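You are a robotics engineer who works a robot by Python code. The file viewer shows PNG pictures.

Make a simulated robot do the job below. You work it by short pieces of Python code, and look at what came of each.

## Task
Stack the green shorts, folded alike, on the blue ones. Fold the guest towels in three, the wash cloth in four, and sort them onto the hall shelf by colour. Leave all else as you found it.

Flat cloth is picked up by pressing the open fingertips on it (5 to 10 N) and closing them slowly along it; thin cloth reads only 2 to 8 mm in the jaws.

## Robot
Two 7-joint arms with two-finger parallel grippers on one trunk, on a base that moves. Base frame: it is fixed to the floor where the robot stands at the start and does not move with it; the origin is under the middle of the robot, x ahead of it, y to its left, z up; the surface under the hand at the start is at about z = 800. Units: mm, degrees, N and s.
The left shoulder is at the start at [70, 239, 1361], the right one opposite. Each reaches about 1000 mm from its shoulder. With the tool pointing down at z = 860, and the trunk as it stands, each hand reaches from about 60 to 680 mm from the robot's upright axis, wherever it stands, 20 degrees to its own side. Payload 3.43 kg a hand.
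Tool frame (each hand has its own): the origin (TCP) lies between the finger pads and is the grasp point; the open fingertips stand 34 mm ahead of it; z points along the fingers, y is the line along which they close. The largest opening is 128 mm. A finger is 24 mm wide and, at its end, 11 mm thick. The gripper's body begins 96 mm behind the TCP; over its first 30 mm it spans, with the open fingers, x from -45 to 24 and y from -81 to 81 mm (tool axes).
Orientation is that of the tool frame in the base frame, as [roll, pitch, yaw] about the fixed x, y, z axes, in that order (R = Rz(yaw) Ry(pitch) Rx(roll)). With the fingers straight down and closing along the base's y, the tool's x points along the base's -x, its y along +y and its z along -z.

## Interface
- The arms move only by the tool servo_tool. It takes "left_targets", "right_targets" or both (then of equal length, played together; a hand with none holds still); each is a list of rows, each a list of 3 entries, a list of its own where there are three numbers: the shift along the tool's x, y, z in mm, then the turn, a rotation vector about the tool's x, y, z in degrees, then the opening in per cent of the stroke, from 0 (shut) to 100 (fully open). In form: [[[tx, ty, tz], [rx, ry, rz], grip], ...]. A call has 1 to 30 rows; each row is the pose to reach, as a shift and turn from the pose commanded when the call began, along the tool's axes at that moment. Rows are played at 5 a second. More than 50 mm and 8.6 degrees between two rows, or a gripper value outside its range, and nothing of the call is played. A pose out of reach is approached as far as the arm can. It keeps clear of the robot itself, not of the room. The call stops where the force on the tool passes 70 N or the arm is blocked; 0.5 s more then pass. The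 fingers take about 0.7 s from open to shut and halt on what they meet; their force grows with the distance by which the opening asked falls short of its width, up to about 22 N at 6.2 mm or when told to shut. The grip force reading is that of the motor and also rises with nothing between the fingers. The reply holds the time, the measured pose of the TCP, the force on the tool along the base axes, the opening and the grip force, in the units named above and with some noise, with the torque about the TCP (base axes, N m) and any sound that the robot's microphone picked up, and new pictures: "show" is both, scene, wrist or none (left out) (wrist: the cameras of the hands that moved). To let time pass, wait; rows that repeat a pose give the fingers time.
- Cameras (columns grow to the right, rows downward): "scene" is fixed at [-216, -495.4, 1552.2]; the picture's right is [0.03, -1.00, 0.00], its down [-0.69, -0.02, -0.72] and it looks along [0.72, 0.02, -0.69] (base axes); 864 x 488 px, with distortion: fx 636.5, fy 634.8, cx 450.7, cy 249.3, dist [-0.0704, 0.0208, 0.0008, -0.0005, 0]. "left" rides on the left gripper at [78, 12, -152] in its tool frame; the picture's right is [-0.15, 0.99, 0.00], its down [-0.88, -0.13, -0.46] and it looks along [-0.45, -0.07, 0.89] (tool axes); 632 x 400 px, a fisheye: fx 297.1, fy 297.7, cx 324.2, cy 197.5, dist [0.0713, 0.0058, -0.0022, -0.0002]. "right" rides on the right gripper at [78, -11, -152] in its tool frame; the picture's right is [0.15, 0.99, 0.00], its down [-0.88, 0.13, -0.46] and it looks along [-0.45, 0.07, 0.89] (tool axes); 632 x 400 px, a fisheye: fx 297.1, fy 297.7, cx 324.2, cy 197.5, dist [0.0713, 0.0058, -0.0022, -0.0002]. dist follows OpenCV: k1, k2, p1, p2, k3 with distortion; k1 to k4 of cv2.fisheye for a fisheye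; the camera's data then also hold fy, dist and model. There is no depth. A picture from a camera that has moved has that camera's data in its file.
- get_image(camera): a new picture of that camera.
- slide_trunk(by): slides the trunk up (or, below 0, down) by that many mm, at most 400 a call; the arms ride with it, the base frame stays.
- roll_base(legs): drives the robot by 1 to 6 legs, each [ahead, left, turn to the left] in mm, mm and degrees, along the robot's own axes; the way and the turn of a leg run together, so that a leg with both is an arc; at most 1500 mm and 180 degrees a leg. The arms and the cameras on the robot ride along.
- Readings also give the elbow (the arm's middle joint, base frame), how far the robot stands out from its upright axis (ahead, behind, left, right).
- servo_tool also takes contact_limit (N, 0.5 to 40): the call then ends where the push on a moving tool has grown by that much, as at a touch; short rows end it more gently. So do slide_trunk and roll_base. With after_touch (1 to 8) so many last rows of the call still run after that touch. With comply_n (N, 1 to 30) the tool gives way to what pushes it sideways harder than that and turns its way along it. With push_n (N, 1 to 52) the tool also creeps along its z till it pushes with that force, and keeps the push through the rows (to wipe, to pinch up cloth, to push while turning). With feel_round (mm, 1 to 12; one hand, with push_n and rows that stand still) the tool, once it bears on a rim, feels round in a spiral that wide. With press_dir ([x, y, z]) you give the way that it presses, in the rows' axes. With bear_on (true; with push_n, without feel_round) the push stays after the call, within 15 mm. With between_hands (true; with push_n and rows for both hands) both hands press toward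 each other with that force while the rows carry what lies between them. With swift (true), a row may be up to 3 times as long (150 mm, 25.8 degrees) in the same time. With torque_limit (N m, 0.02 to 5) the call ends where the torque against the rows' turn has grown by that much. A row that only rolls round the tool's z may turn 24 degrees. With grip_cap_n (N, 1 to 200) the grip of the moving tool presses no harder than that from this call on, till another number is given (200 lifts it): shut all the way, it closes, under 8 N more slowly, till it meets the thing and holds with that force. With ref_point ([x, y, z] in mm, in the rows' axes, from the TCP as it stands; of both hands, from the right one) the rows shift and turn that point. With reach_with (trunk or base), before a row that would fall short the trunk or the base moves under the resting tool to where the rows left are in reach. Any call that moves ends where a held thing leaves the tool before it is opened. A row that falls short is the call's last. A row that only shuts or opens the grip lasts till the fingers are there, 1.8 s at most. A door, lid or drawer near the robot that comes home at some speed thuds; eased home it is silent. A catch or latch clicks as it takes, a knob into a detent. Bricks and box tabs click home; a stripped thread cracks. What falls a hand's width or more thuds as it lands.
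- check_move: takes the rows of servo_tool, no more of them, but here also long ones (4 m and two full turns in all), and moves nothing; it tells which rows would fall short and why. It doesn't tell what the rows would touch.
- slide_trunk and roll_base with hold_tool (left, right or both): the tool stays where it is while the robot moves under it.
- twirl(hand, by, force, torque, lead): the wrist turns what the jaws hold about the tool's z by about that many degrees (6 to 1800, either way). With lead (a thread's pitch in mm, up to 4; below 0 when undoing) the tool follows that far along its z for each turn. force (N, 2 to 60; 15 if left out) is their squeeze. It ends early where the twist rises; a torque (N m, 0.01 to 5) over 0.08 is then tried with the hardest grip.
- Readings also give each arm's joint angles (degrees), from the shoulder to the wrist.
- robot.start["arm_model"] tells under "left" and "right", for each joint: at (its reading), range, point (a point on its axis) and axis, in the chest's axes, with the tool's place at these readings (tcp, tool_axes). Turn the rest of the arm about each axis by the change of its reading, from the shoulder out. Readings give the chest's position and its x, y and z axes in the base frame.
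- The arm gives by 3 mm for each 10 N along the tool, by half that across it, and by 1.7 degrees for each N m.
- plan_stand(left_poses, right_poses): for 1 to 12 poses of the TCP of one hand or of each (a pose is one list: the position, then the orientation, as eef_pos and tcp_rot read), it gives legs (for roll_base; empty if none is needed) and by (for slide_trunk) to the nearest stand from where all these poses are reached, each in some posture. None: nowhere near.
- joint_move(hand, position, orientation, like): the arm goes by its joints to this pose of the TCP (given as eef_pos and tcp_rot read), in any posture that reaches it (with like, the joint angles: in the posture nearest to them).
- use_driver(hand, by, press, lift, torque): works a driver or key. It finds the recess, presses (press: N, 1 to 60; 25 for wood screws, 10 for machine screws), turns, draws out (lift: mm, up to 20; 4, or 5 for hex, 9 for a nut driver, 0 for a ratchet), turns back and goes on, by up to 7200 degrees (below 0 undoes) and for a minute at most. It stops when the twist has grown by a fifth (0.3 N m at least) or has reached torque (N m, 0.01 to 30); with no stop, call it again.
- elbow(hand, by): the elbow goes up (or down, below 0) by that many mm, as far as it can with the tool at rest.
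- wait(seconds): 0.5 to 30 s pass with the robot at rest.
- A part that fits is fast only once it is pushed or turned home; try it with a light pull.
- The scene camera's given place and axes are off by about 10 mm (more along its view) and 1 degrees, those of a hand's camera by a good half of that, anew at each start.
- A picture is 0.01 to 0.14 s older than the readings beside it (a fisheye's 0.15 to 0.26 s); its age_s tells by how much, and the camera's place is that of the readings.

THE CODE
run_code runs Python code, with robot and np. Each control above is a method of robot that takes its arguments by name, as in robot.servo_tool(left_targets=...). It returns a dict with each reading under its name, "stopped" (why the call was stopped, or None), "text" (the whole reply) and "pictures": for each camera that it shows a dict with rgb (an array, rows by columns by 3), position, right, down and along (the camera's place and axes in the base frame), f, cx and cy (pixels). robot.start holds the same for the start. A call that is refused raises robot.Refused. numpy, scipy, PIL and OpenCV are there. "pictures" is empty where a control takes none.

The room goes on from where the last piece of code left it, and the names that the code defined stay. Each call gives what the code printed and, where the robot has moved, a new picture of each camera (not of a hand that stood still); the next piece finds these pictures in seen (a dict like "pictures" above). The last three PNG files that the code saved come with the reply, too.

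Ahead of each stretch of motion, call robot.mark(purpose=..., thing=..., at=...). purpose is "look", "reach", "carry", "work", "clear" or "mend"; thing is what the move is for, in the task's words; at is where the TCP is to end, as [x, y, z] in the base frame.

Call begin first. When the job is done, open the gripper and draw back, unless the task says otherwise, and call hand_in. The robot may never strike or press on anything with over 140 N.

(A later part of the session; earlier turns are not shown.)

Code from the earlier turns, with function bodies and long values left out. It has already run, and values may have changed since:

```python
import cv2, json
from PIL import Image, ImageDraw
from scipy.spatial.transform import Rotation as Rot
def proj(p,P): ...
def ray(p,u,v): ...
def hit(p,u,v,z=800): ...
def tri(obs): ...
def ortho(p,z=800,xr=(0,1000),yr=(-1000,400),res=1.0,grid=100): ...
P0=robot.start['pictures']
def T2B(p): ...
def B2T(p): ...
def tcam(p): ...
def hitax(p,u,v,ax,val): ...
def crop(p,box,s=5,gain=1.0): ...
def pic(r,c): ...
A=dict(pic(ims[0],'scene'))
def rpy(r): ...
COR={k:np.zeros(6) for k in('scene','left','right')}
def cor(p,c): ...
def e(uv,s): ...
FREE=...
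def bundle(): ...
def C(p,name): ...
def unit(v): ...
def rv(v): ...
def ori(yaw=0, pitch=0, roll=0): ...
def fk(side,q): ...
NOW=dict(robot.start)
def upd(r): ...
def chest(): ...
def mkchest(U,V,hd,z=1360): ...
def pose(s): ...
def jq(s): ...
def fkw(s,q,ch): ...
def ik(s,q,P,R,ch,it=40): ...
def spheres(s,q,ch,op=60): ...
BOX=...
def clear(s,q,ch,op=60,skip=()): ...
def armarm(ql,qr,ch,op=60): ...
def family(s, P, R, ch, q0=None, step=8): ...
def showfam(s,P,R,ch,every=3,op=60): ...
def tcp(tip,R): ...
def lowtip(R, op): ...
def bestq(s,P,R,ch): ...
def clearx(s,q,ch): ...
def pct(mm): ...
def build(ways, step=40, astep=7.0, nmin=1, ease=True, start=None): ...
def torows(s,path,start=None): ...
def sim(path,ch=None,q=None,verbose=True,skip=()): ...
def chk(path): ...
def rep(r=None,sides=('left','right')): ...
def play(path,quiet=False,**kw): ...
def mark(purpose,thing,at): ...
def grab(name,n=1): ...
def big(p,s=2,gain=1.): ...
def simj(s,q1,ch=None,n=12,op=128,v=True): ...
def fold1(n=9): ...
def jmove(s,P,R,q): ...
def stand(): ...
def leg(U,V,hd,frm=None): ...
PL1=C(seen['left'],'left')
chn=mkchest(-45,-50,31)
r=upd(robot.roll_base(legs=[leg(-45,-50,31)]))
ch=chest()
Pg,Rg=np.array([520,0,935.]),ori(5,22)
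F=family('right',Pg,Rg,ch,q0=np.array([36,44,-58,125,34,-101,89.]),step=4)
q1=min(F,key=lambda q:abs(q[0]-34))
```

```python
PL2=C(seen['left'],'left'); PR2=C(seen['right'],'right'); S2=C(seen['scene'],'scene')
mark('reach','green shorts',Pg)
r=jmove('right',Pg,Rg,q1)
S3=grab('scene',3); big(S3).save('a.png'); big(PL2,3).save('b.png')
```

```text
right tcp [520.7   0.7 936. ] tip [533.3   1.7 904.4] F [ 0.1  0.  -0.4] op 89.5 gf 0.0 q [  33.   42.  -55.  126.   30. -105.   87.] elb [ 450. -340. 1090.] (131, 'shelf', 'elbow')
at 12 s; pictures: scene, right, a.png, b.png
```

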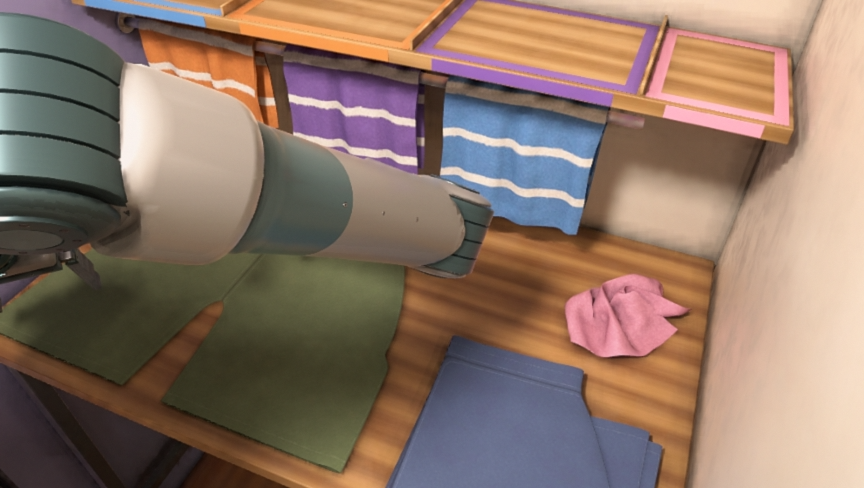

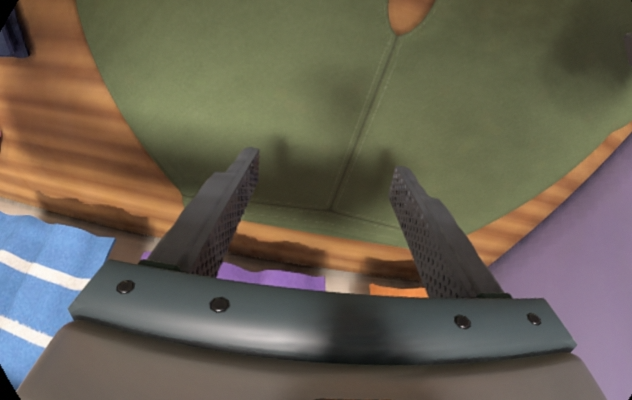

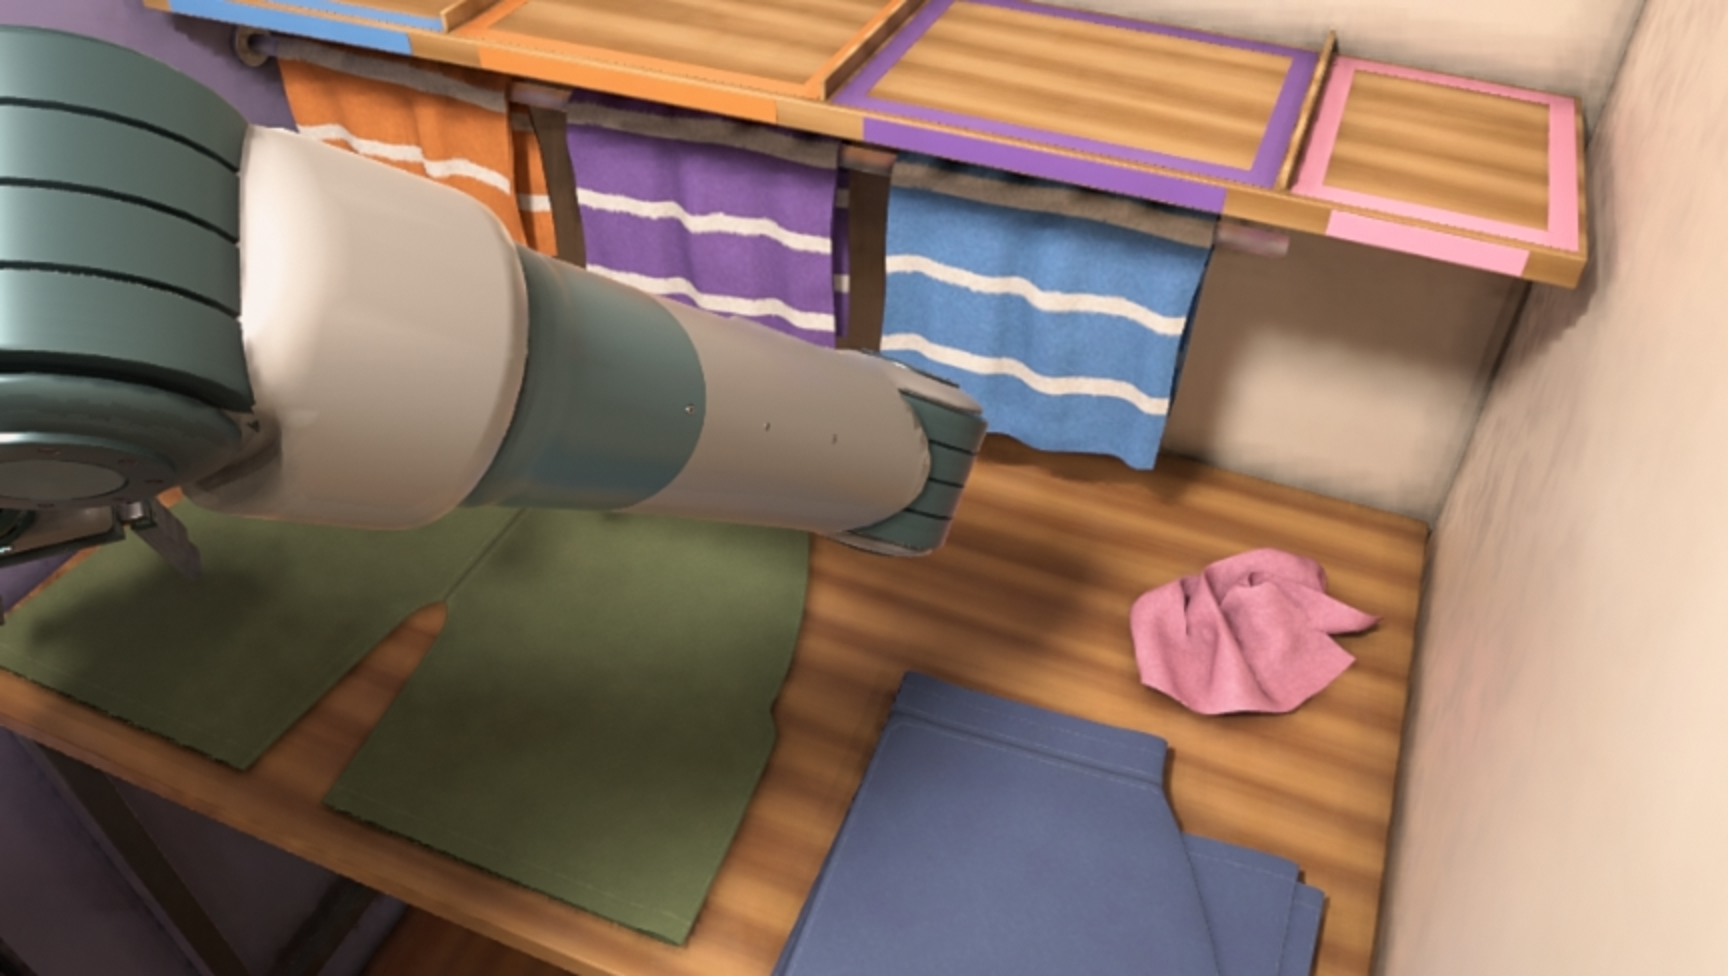

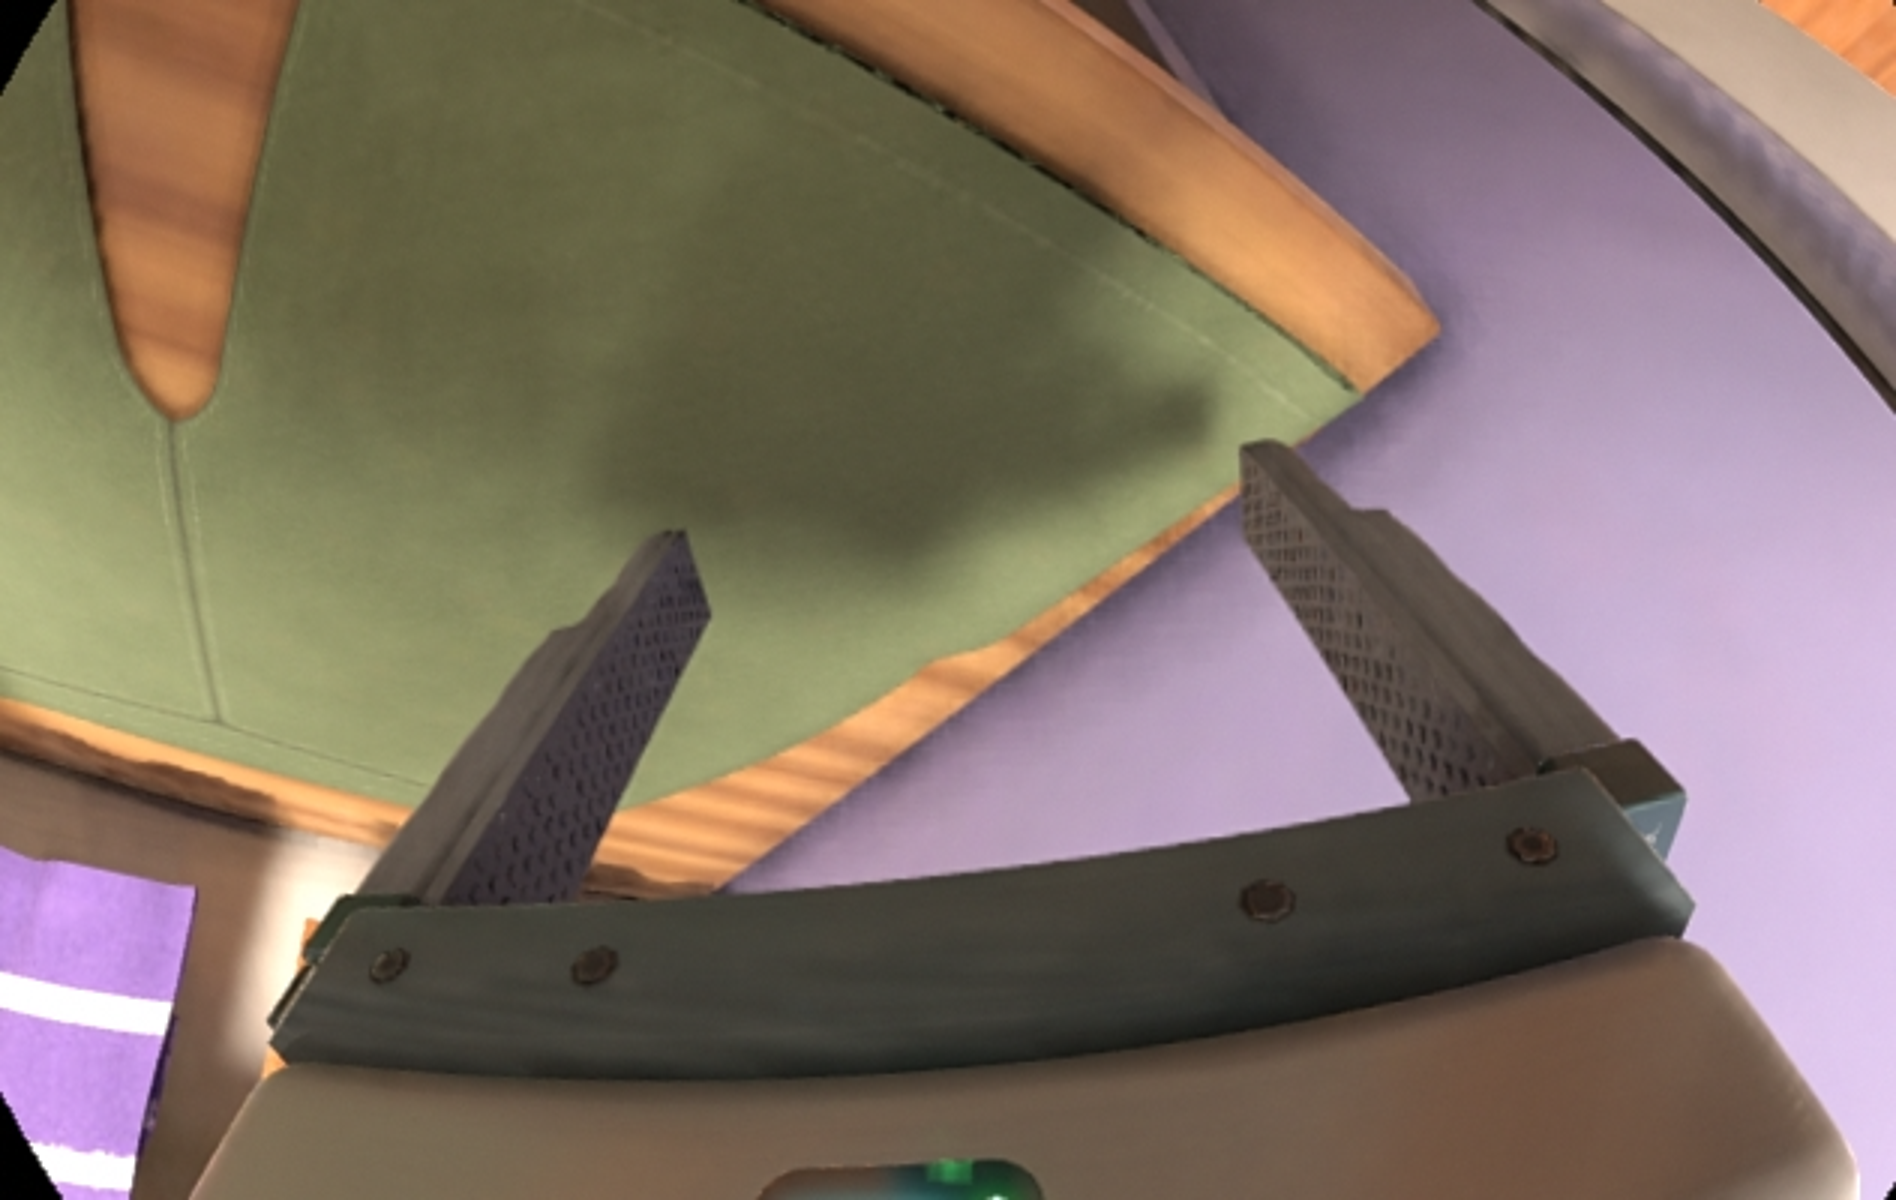

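```python
PR3=C(seen['right'],'right')
for uv in[(1582,98),(1312,52),(985,0)]: print('back',hitax(S3,*e(uv,2),0,848).round())
zs=1172
for n,uv in dict(fr=(1585,258),d1=(1285,192),d2=(825,98),d3=(447,30),fl=(175,0)).items(): print(n,hit(S3,*e(uv,2),zs).round())
print('div top',hitax(S3,*e((1333,32),2),0,848).round())
print('front bottom',hitax(S3,*e((1577,287),2),0,668).round(),hitax(S3,*e((147,8),2),0,668).round())
# towel corners: scene + right camera
print('blue BR',tri([(S3,*e((1153,468),2)),(PR2,39,128)]))
print('blue BL',tri([(C(A,'scene'),*e((880,405),2)),(PR3,113,238)]))
print('purple BR',tri([(C(A,'scene'),*e((835,384),2)),(PR3,145,252)]))
print('purple BL',tri([(S2,300,167),(PR3,325,277),(PL2,*e((195,886),3))]))
print('orange BR',tri([(S2,271,161),(PR3,370,284)]))
for U in(770,790): print(U,'rail end',hitax(S3,*e((1288,241),2),0,U).round(),'rosette',hitax(S3,*e((252,45),2),0,U).round())
# left panel
print('panel/backwall/table',hit(PL2,*e((1440,326),3)).round(),hit(PL2,*e((1362,393),3),802).round())
for V in(370,385,400): print('panel edge',hitax(PL2,*e((1480,0),3),1,V).round(),hitax(PL2,*e((1895,410),3),1,V).round())
ortho(S3,zs,xr=(550,950),yr=(-800,550)).save('a.png')
def elev(p,U,yr=(-750,450),zr=(780,1250),res=1.):
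    ys=np.arange(yr[1],yr[0],-res); zz=np.arange(zr[1],zr[0],-res); Z,Y=np.meshgrid(zz,ys,indexing='ij')
    uv=proj(p,np.stack([np.full_like(Y,U),Y,Z],-1)).astype(np.float32)
    im=Image.fromarray(cv2.remap(p['rgb'],uv[...,0],uv[...,1],cv2.INTER_CUBIC)); d=ImageDraw.Draw(im,'RGBA')
    for x in np.arange(np.ceil(zr[0]/50)*50,zr[1],50):
        r_=(zr[1]-x)/res; d.line([(0,r_),(im.width,r_)],fill=(255,255,255,60)); d.text((2,r_),str(int(x)),fill=(255,255,0,255))
    for y in np.arange(np.ceil(yr[0]/100)*100,yr[1],100):
        c=(yr[1]-y)/res; d.line([(c,0),(c,im.height)],fill=(255,255,255,60)); d.text((c+2,2),str(int(y)),fill=(255,255,0,255))
    return im
a=elev(S3,765);b=elev(S2,765); im=Image.new('RGB',(a.width,a.height*2)); im.paste(a,(0,0)); im.paste(b,(0,a.height)); im.save('b.png')
ortho(PL2,802,xr=(150,600),yr=(-50,450),res=.5,grid=50).save('c.png')
```

```text
back [ 848. -683. 1185.]
back [ 848. -505. 1185.]
back [ 848. -267. 1185.]
fr [ 660. -684. 1172.]
d1 [ 668. -514. 1172.]
d2 [ 679. -211. 1172.]
d3 [ 685.   94. 1172.]
fl [ 664.  337. 1172.]
div top [ 848. -515. 1201.]
front bottom [ 668. -688. 1148.] [ 668.  377. 1159.]
blue BR (array([ 722.41432823, -460.50427006,  884.12503352]), [array([-0.8,  1.8]), array([-1.9,  1.9])])
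blue BL (array([ 722.84206475, -230.99531609,  884.07671022]), [array([-0. , -0.3]), array([-0. , -0.4])])
purple BR (array([ 731.91952647, -186.51262186,  887.88654535]), [array([-0.1, -0.7]), array([-0.1, -0.9])])
purple BL (array([732.06470202,  42.03142062, 878.67952438]), [array([ 0.3, -0.1]), array([ 0.4, -0.9]), array([-0.1,  0.5])])
orange BR (array([721.52144173,  96.23129535, 886.10493684]), [array([-0.4, -0.6]), array([-0.6, -0.8])])
770 rail end [ 770. -520. 1081.] rosette [ 770.  392. 1083.]
790 rail end [ 790. -519. 1069.] rosette [ 790.  415. 1072.]
panel/backwall/table [249. 359. 800.] [280. 358. 802.]
panel edge [167. 370. 683.] [169. 370. 894.]
panel edge [164. 385. 662.] [166. 385. 888.]
panel edge [161. 400. 641.] [163. 400. 881.]
at 12 s; pictures: a.png, b.png, c.png
```

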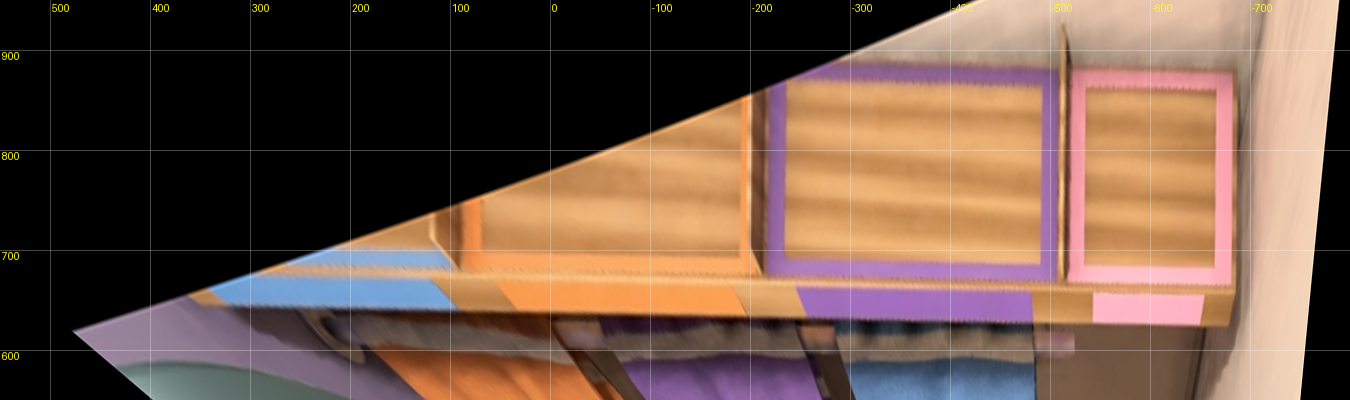

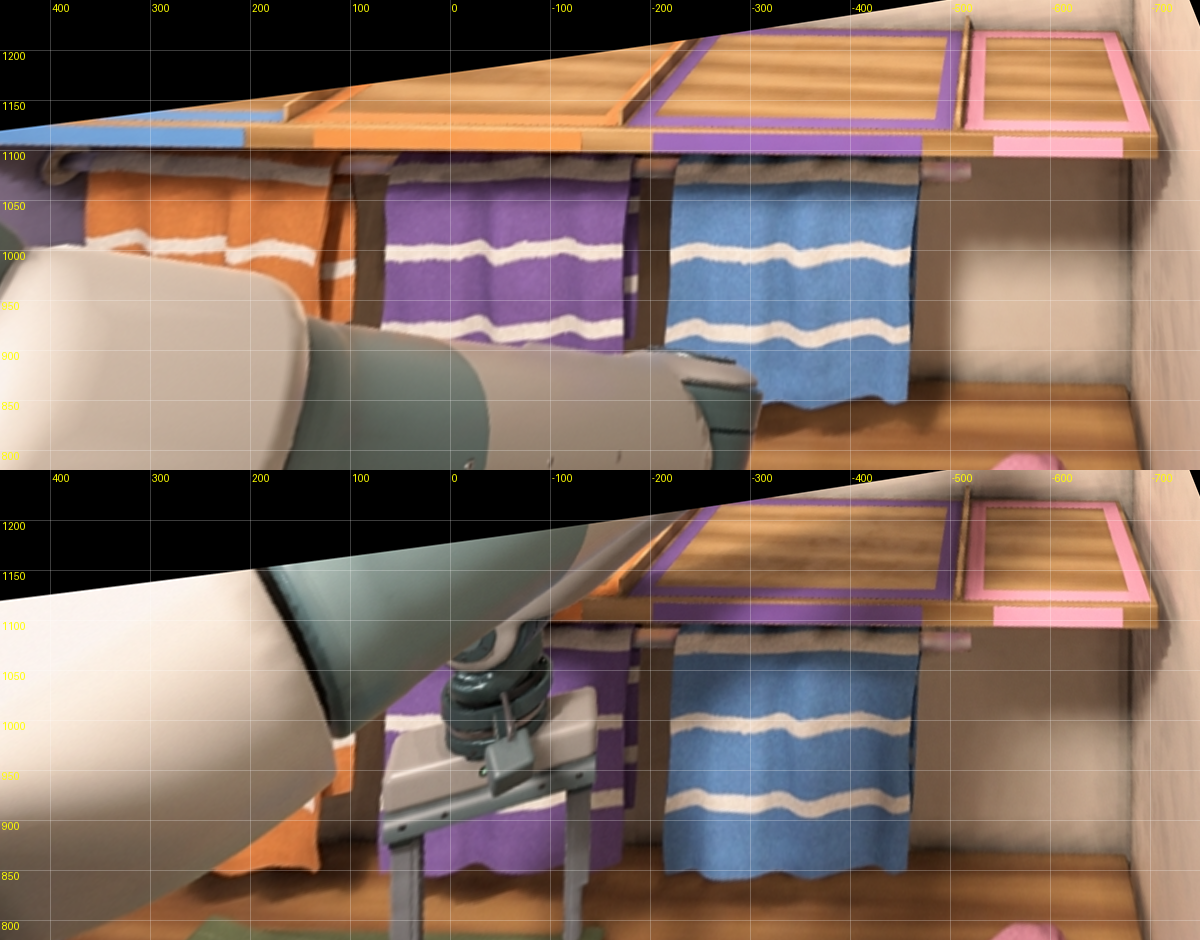

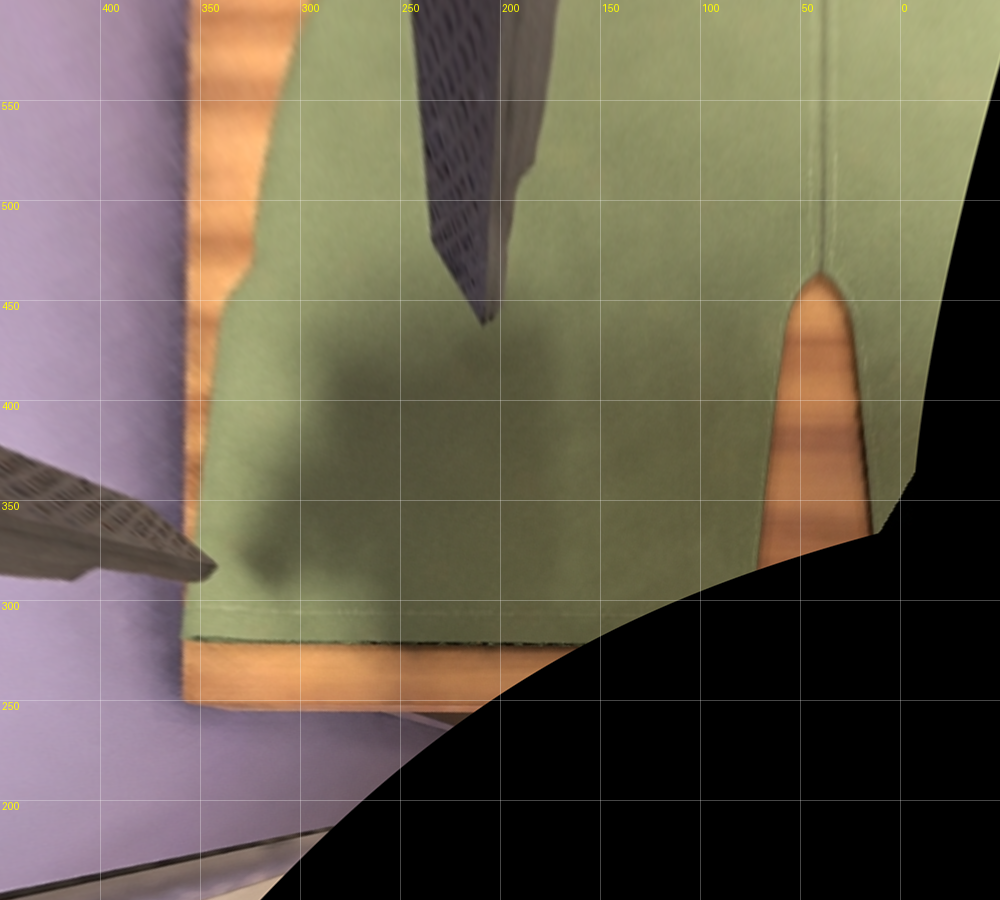

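```python
def uncor(p,c):
    q=dict(p); M2=np.stack([p['right'],p['down'],p['along']],1); M=M2@Rot.from_rotvec(np.radians(c[3:])).as_matrix().T
    q['position']=p['position']-M@c[:3]; q['right'],q['down'],q['along']=M.T; return q
def bcam(p):
    q=dict(p)
    for k in('position','right','down','along'): q[k]=T2B(p[k])
    return q
RAW={n:bcam(uncor(p,COR[c])) for n,p,c in[('PL1',PL1,'left'),('PL2',PL2,'left'),('PR2',PR2,'right'),('PR3',PR3,'right')]}
big(PL1,3,1.3).save('a.png');big(PR2,3,1.3).save('b.png');big(S2,2,1.3).save('c.png')
```

```text
at 12 s; pictures: a.png, b.png, c.png
```

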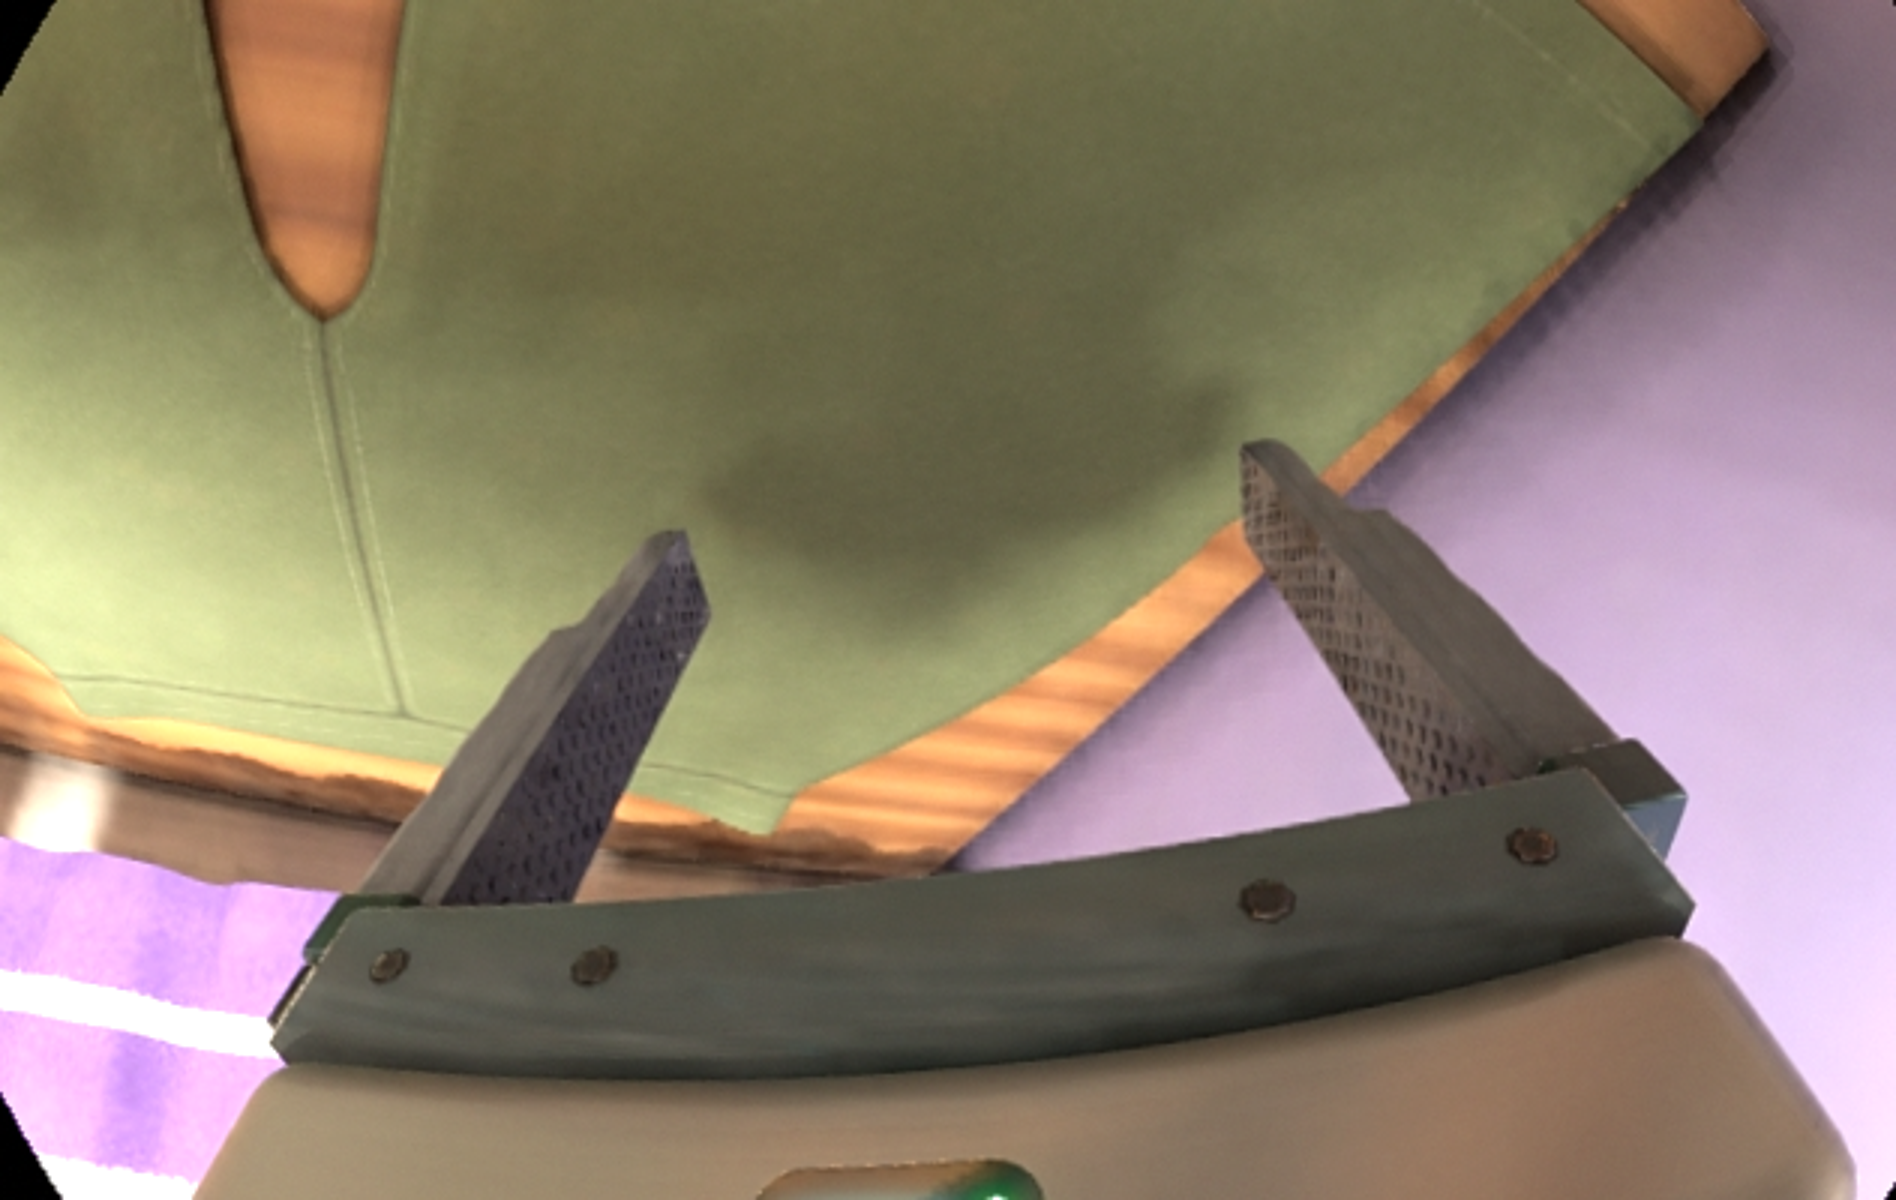

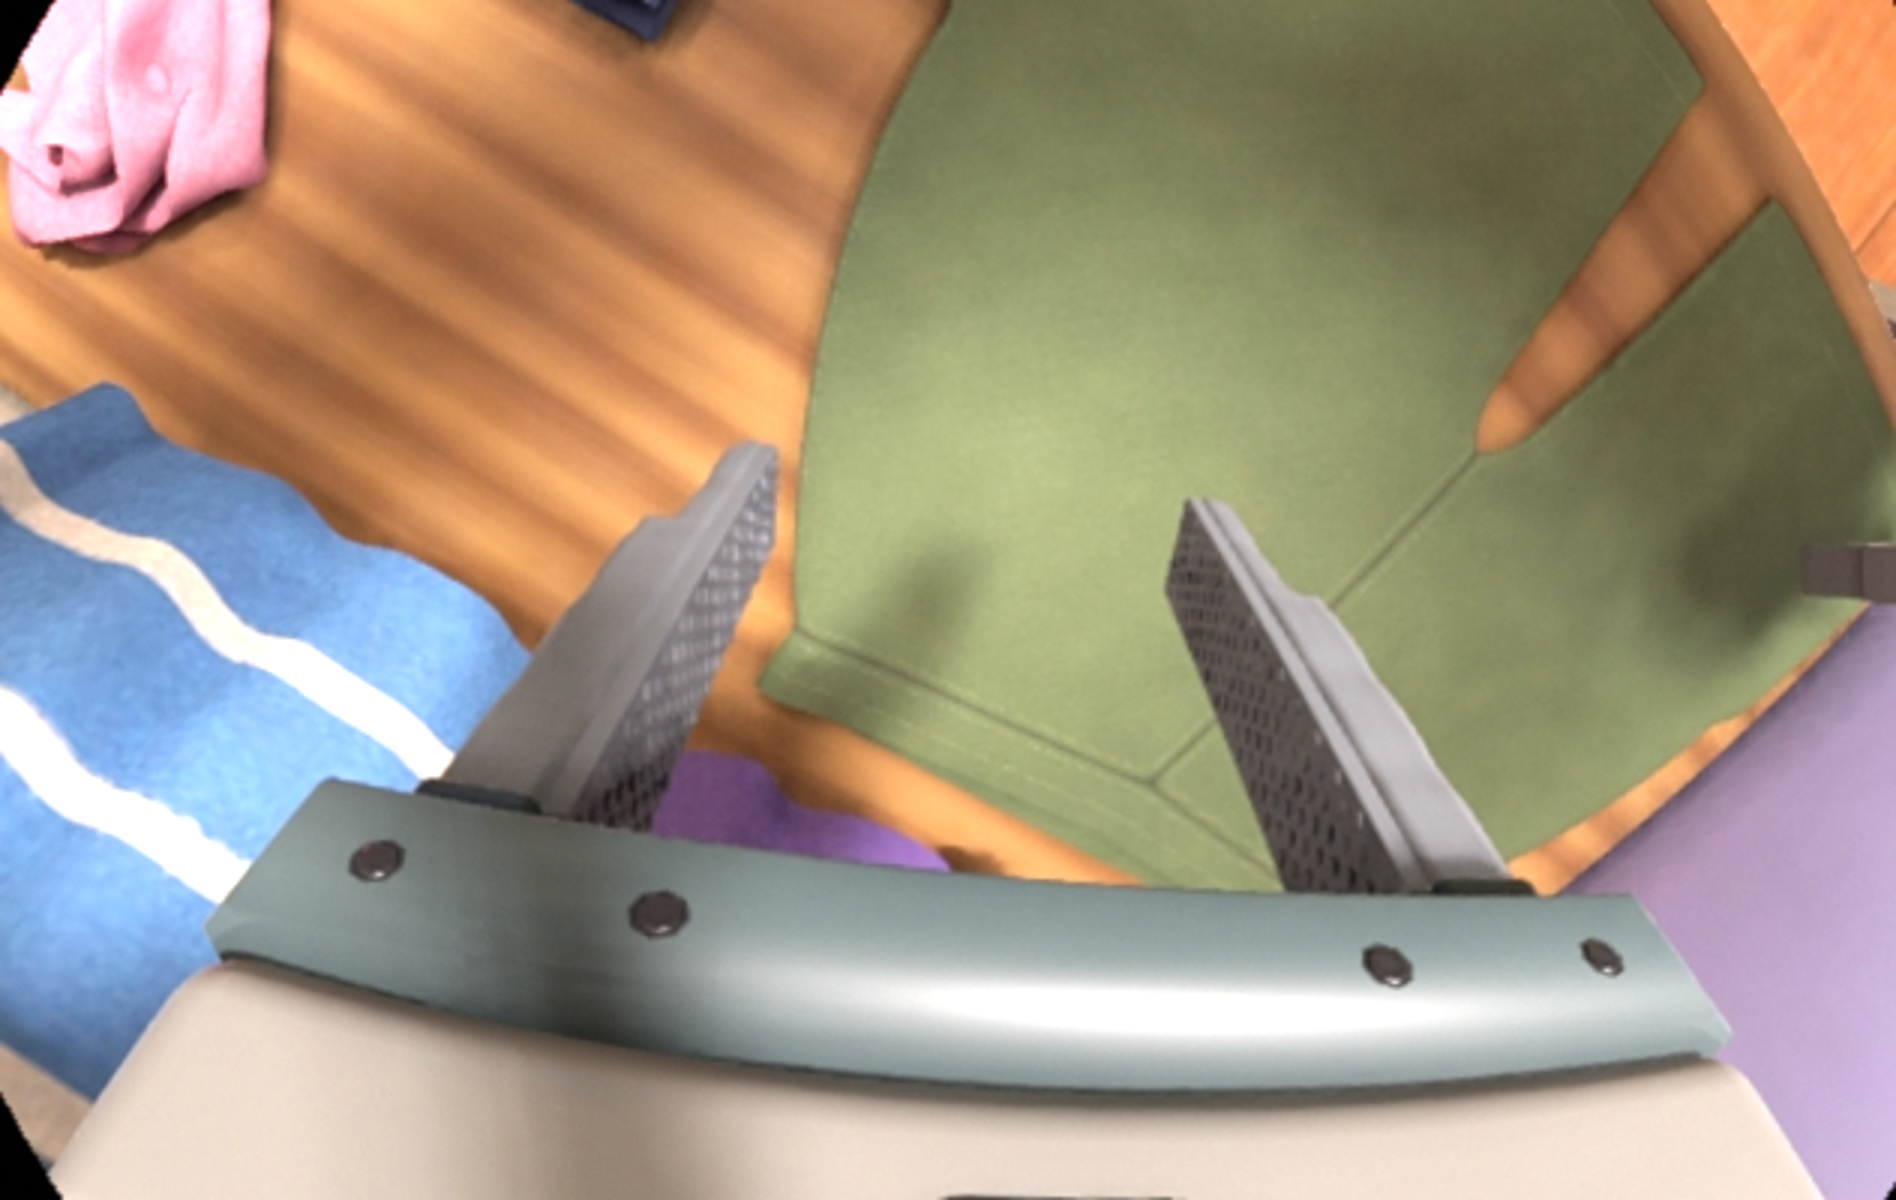

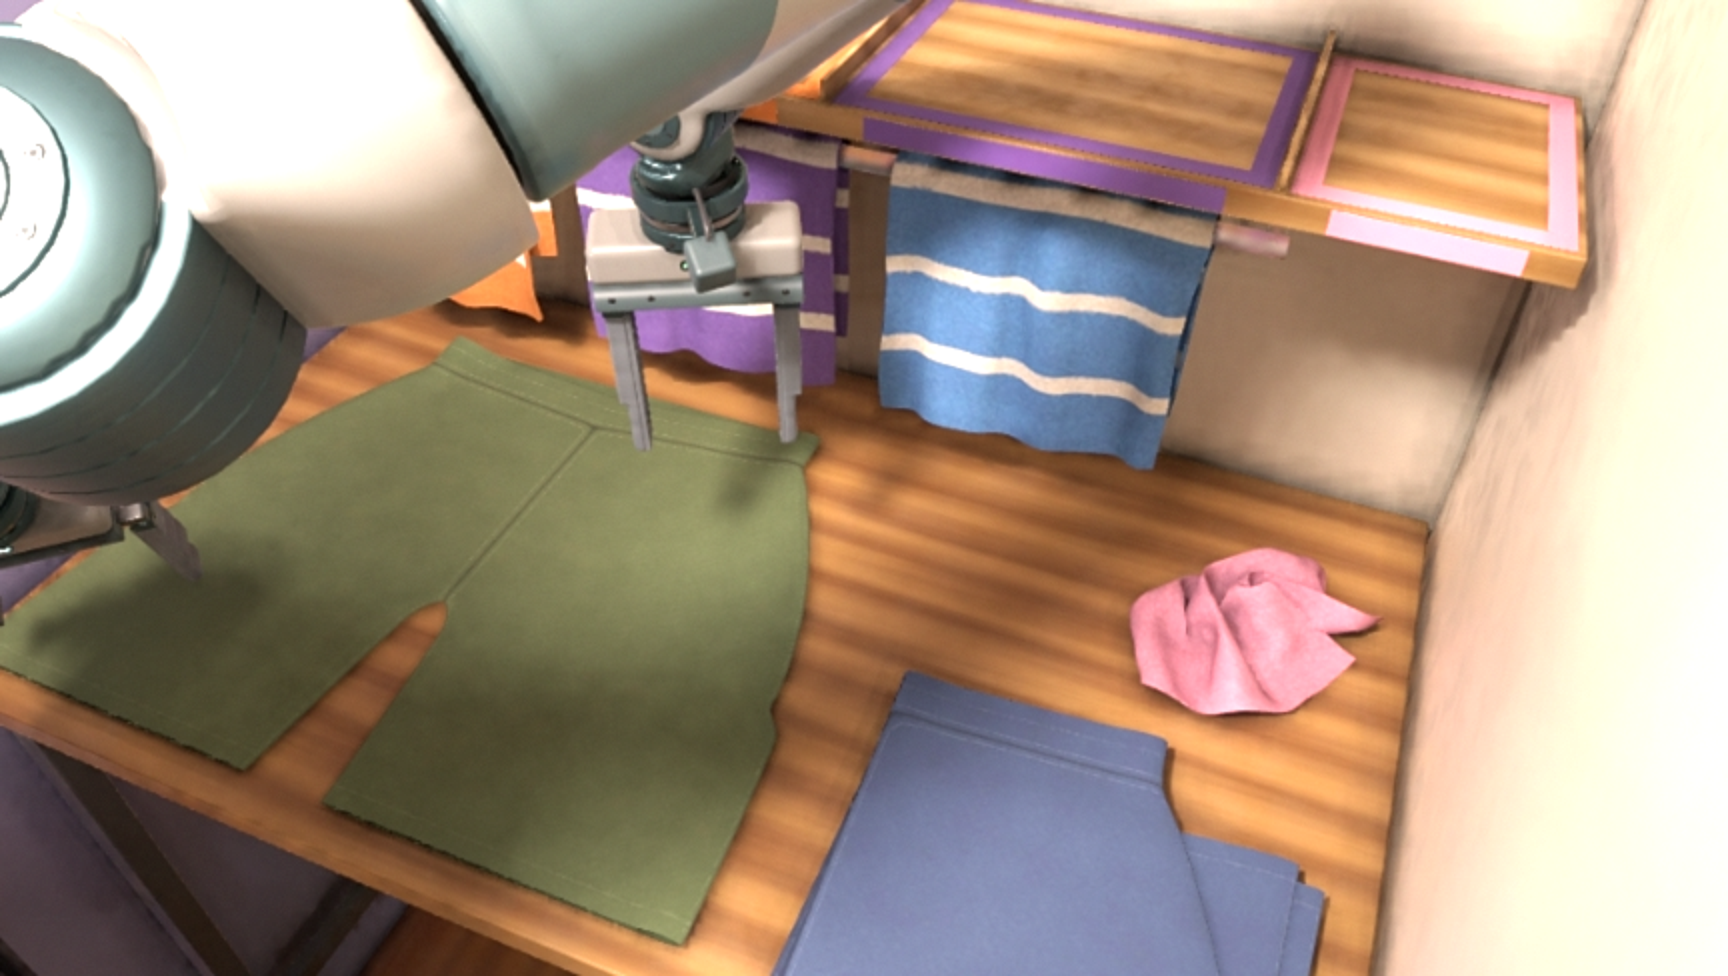

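```python
SC=P0['scene']
def add(n,obs,z=None):
    if n in FREE: FREE[n][0].extend(obs)
    else: FREE[n]=(list(obs),z)
l1=lambda u,v:('left',RAW['PL1'],e((u,v),3)); l2=lambda u,v:('left',RAW['PL2'],e((u,v),3)); r2=lambda u,v:('right',RAW['PR2'],e((u,v),3)); sc=lambda u,v:('scene',SC,e((u,v),2))
add('cr',[l1(323,320),l2(176,421),r2(1479,452),('right',RAW['PR3'],np.array([396.5,36.5]))])
add('wj',[sc(595,428),l1(404,716),l2(219,722),r2(1151,783),('right',RAW['PR3'],np.array([330.5,210]))],802)
add('wr',[r2(757,688),l1(88,716)]); add('wn',[r2(797,627),l1(62,680)])
add('hi',[r2(1703,88)]); add('hil',[sc(245,770),r2(1771,197)],802)
add('wl',[sc(461,337),l1(771,835)],802); add('wln',[sc(435,362),l1(793,796)],802)
add('hl',[l1(1703,121),l2(1362,393)],802); add('tc',[l1(1771,46),l2(1440,326)],800)
add('bBL',[sc(880,405),('right',RAW['PR3'],np.array([113,238.]))]); add('pBL',[sc(600,334),('right',RAW['PR3'],np.array([325,277.])),l2(195,886)])
for n,X in bundle().items(): print(n,B2T(X).round())
def recal(p,name,old): return tcam(cor(bcam(uncor(p,old)),COR[name]))
S3=grab('scene',2)
for uv in[(1582,98),(1312,52),(985,0)]: print('back',hitax(S3,*e(uv,2),0,848).round())
for n,uv in dict(fr=(1585,258),d1=(1285,192),d2=(825,98),d3=(447,30),fl=(175,0)).items(): print(n,hit(S3,*e(uv,2),1185).round())
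for n,uv in dict(fe1=(0,357),fe2=(270,479),back_r=(713,262),back1=(600,232),back2=(430,187),rw=(685,487),hr=(342.5,472)).items(): print(n,hit(S3,*uv).round())
```

```text
scene [-5.61  6.73  2.43  0.67  0.46 -0.33]
left [ 3.05  0.4   0.71  0.34 -0.26  0.34]
right [-1.72 -1.78  4.41 -0.76  0.02  0.99]
rms 1.019304955825763
wr [ 754. -163.  805.]
wn [ 714. -164.  802.]
cr [464.  38. 802.]
hi [275.   5. 801.]
no [ 458. -253.  802.]
co [ 845. -690.  799.]
pk [ 698. -659.  815.]
pk2 [ 665. -646.  801.]
b1 [ 513. -335.  823.]
b2 [ 521. -526.  822.]
wj [693.  35. 804.]
hil [276.  73. 802.]
wl [761. 226. 811.]
wln [723. 230. 805.]
hl [280. 357. 803.]
tc [251. 363. 798.]
bBL [ 723. -233.  886.]
pBL [733.  40. 881.]
back [ 848. -684. 1186.]
back [ 848. -505. 1186.]
back [ 848. -267. 1185.]
fr [ 635. -679. 1185.]
d1 [ 643. -515. 1185.]
d2 [ 654. -223. 1185.]
d3 [ 660.   70. 1185.]
fl [ 639.  302. 1185.]
fe1 [247. 282. 800.]
fe2 [ 232. -197.  800.]
back_r [ 842. -689.  800.]
back1 [ 848. -491.  800.]
back2 [ 859. -159.  800.]
rw [ 406. -685.  800.]
hr [ 274. -277.  800.]
at 12 s; pictures: none, as the robot has not moved
```

```python
BOX['shelf']=([638,-686,1160],[848,370,1205]); BOX['rail']=([715,-520,880],[780,370,1112]); BOX['lwall']=([-2000,368,0],[2000,600,2500]); BOX['table']=([238,-686,760],[845,365,800])
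def at_contact(c,R):
    # TCP for which the lower edge of the fingertips (middle between the fingers) is at c
    x=R[:,0]; sg=-np.sign(x[2]) if abs(x[2])>.03 else 0
    return np.asarray(c,float)-34*R[:,2]-12*sg*x
def contact(s):
    P,R=pose(s); x=R[:,0]; sg=-np.sign(x[2]) if abs(x[2])>.03 else 0
    return P+34*R[:,2]+12*sg*x
W=56
RL0=ori(45,32); RR0=ori(0,35)
dL=np.array([.7071,-.7071,0]); cL=np.array([292,338,0])+dL*(5.5+W/2); cR=np.array([733,223-5.5-W/2,0])
print(cL,cR)
mark('reach','green shorts',at_contact(cL+[0,0,803],RL0))
r=upd(robot.slide_trunk(by=60))
path=build({'left':[(at_contact(cL+[0,-25,865],RL0),RL0,pct(W+8)),(at_contact(cL+[0,0,818],RL0),RL0,pct(W))],
            'right':[(at_contact(cR+[-70,-30,850],RR0),RR0,pct(W)),(at_contact(cR+[0,0,818],RR0),RR0,pct(W))]},step=35)
q=sim(path); chk(path)
```

```text
[315.68785 314.31215   0.     ] [733.  189.5   0. ]
 sim left 11 rows err 0 clear (16, 'lwall', 'finger', 10) q [ -3.   3. -28. 110. -20. -82.  41.] elb [-111.  205.  992.]
 sim right 11 rows err 0 clear (16, 'rail', 'body', 10) q [ 47.  12. -63.  54.  12. -67.  79.] elb [ 444. -101. 1142.]
 arms (98, 'body', 'cam', 3)
every row is in reach
at 14 s; pictures: scene, right, left
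```

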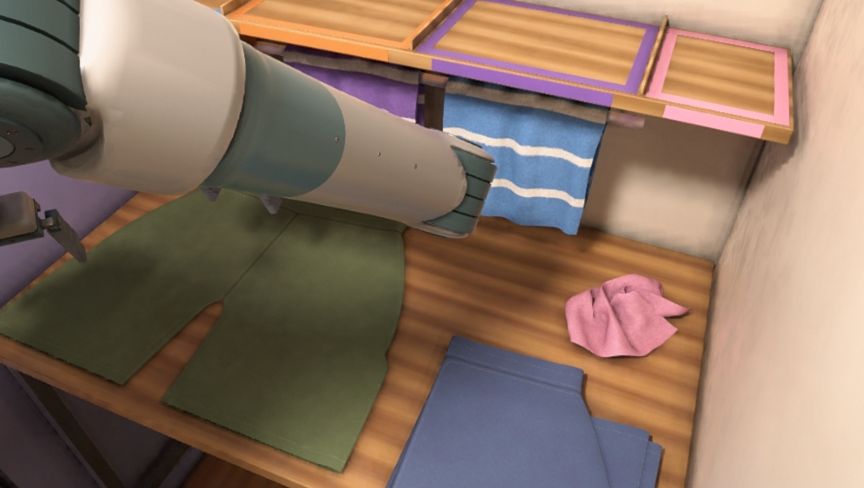

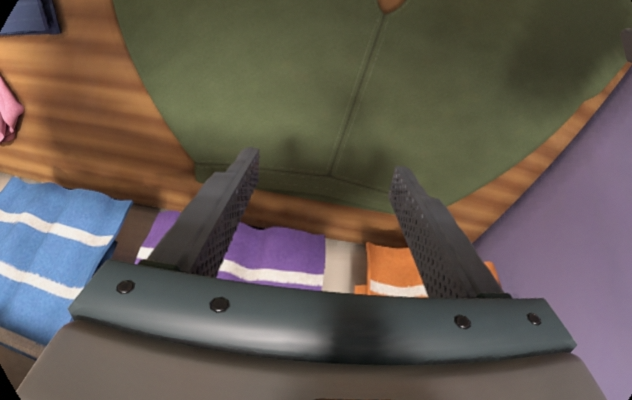

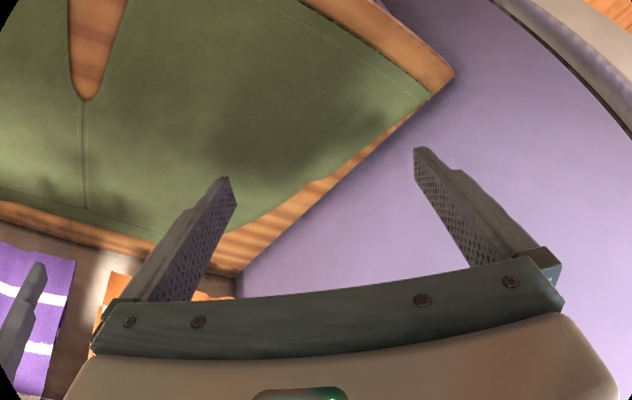

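```python
PR4=C(seen['right'],'right');PL4=C(seen['left'],'left')
r=play(path); print(contact('left'),contact('right'))
def foldpath(f):
    a=np.pi*f
    RL=ori(45-85*f,np.interp(f,[0,.25,1],[32,22,22])); RR=ori(0,35,12*f)
    return (at_contact([335,39+256*np.cos(a)*(1 if f<.5 else .98),806+120*np.sin(a)+8*f],RL),RL,0),(at_contact([733,35+126*np.cos(a),806+55*np.sin(a)+8*f],RR),RR,0)
fs=np.linspace(0,1,9)
path=build({'left':[foldpath(f)[0] for f in fs[1:]],'right':[foldpath(f)[1] for f in fs[1:]]},step=30)
sim(path);chk(path)
```

```text
left tcp [312.6 308.  856.3] tip [325.4 320.8 827.5] F [ 0.3 -0.3 -0.2] op 55.5 gf 0.2 q [ -4.   3. -28. 112. -20. -82.  41.] elb [-110.  203.  992.] (19, 'lwall', 'finger')
right tcp [723.8 188.6 855. ] tip [743.4 188.7 827.2] F [-0.6 -0.4 -0.1] op 56.0 gf 0.1 q [ 46.  13. -62.  57.  11. -68.  79.] elb [ 443. -110. 1136.] (19, 'rail', 'body')
left joints allow a turn about the tool's z of: [320.0, -30.0]
right joints allow a turn about the tool's z of: [130.0, -290.0]
[318.19138194 313.56204982 821.12111559] [733.56333879 188.68881993 820.28284658]
 sim left 21 rows err 0 clear (33, 'lwall', 'finger', 0) q [  6. -19. -74.  82.  -0. -80.   4.] elb [  24.   79. 1029.]
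 sim right 21 rows err 0 clear (9, 'rail', 'body', 20) q [ 26.  51. -55.  89.  20. -47.  77.] elb [ 425. -411. 1169.]
 arms (114, 'wrist', 'upper', 17)
left hand would fall short: row 18, 19, 20, 21 (row 18: the arm would meet the robot's body; short by 16.0 mm and 2.0 degrees; no clear posture reaches the last pose from here; it does with the base -71.0 mm ahead and -71.0 to the left; it does with the tool turned by [-14.0, 3.0, -4.0] degrees about the base axes; with reach_with the robot looks for a place from which the rows are in reach)
at 17 s; pictures: scene, right, left
```

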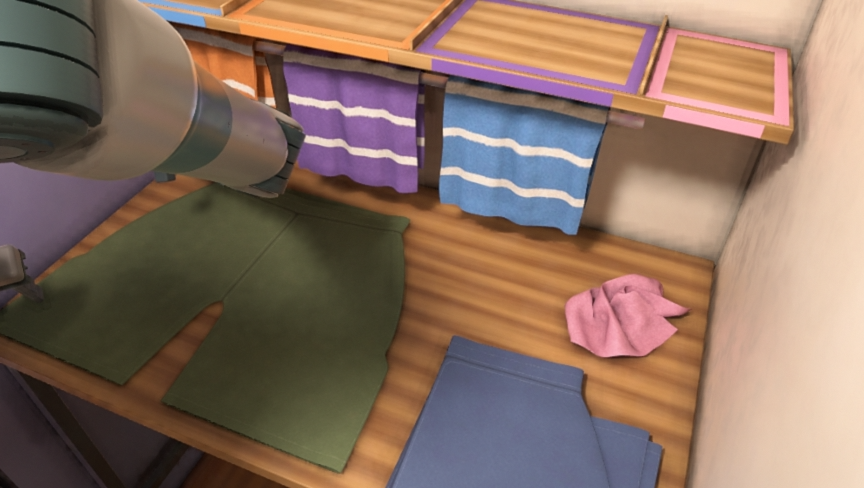

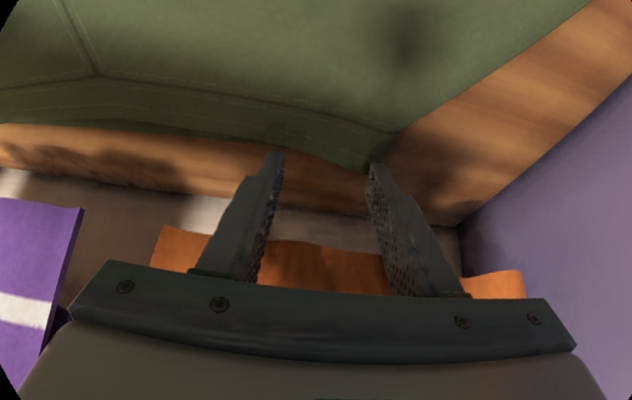

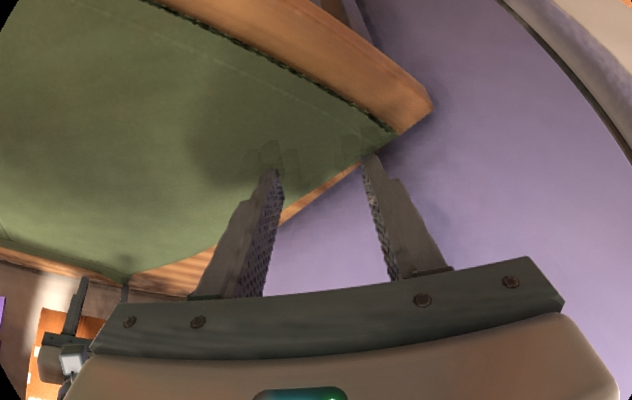

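```python
PR5=C(seen['right'],'right');PL5=C(seen['left'],'left')
def foldpath(f,ye=-45,pe=36,pm=22):
    a=np.pi*f
    RL=ori(45+(ye-45)*f,np.interp(f,[0,.25,.5,1],[32,pm,pm,pe])); RR=ori(0,35,8*f)
    return (at_contact([335,39+256*np.cos(a)*(1 if f<.5 else .98),806+120*np.sin(a)+8*f],RL),RL,0),(at_contact([733,35+126*np.cos(a),806+55*np.sin(a)+8*f],RR),RR,0)
for ye,pe in[(-45,30),(-45,36),(-55,32),(-55,40)]:
    path=build({'left':[foldpath(f,ye,pe)[0] for f in fs[1:]],'right':[foldpath(f)[1] for f in fs[1:]]},step=30)
    print(ye,pe); chk(path)
a=ortho(PL5,803,xr=(220,420),yr=(200,400),res=.33,grid=50);b=ortho(PR5,803,xr=(620,820),yr=(100,300),res=.33,grid=50)
im=Image.new('RGB',(a.width*2,a.height));im.paste(a,(0,0));im.paste(b,(a.width,0));im.save('a.png')
```

```text
-45 30
left hand would fall short: row 19, 20, 21 (row 19: the arm would meet the robot's body; short by 8.0 mm and 2.0 degrees; the last pose is in reach with the trunk moved by -50.0 mm; with reach_with the robot looks for a place from which the rows are in reach)
-45 36
every row is in reach
-55 32
every row is in reach
-55 40
every row is in reach
at 17 s; pictures: scene, a.png
```

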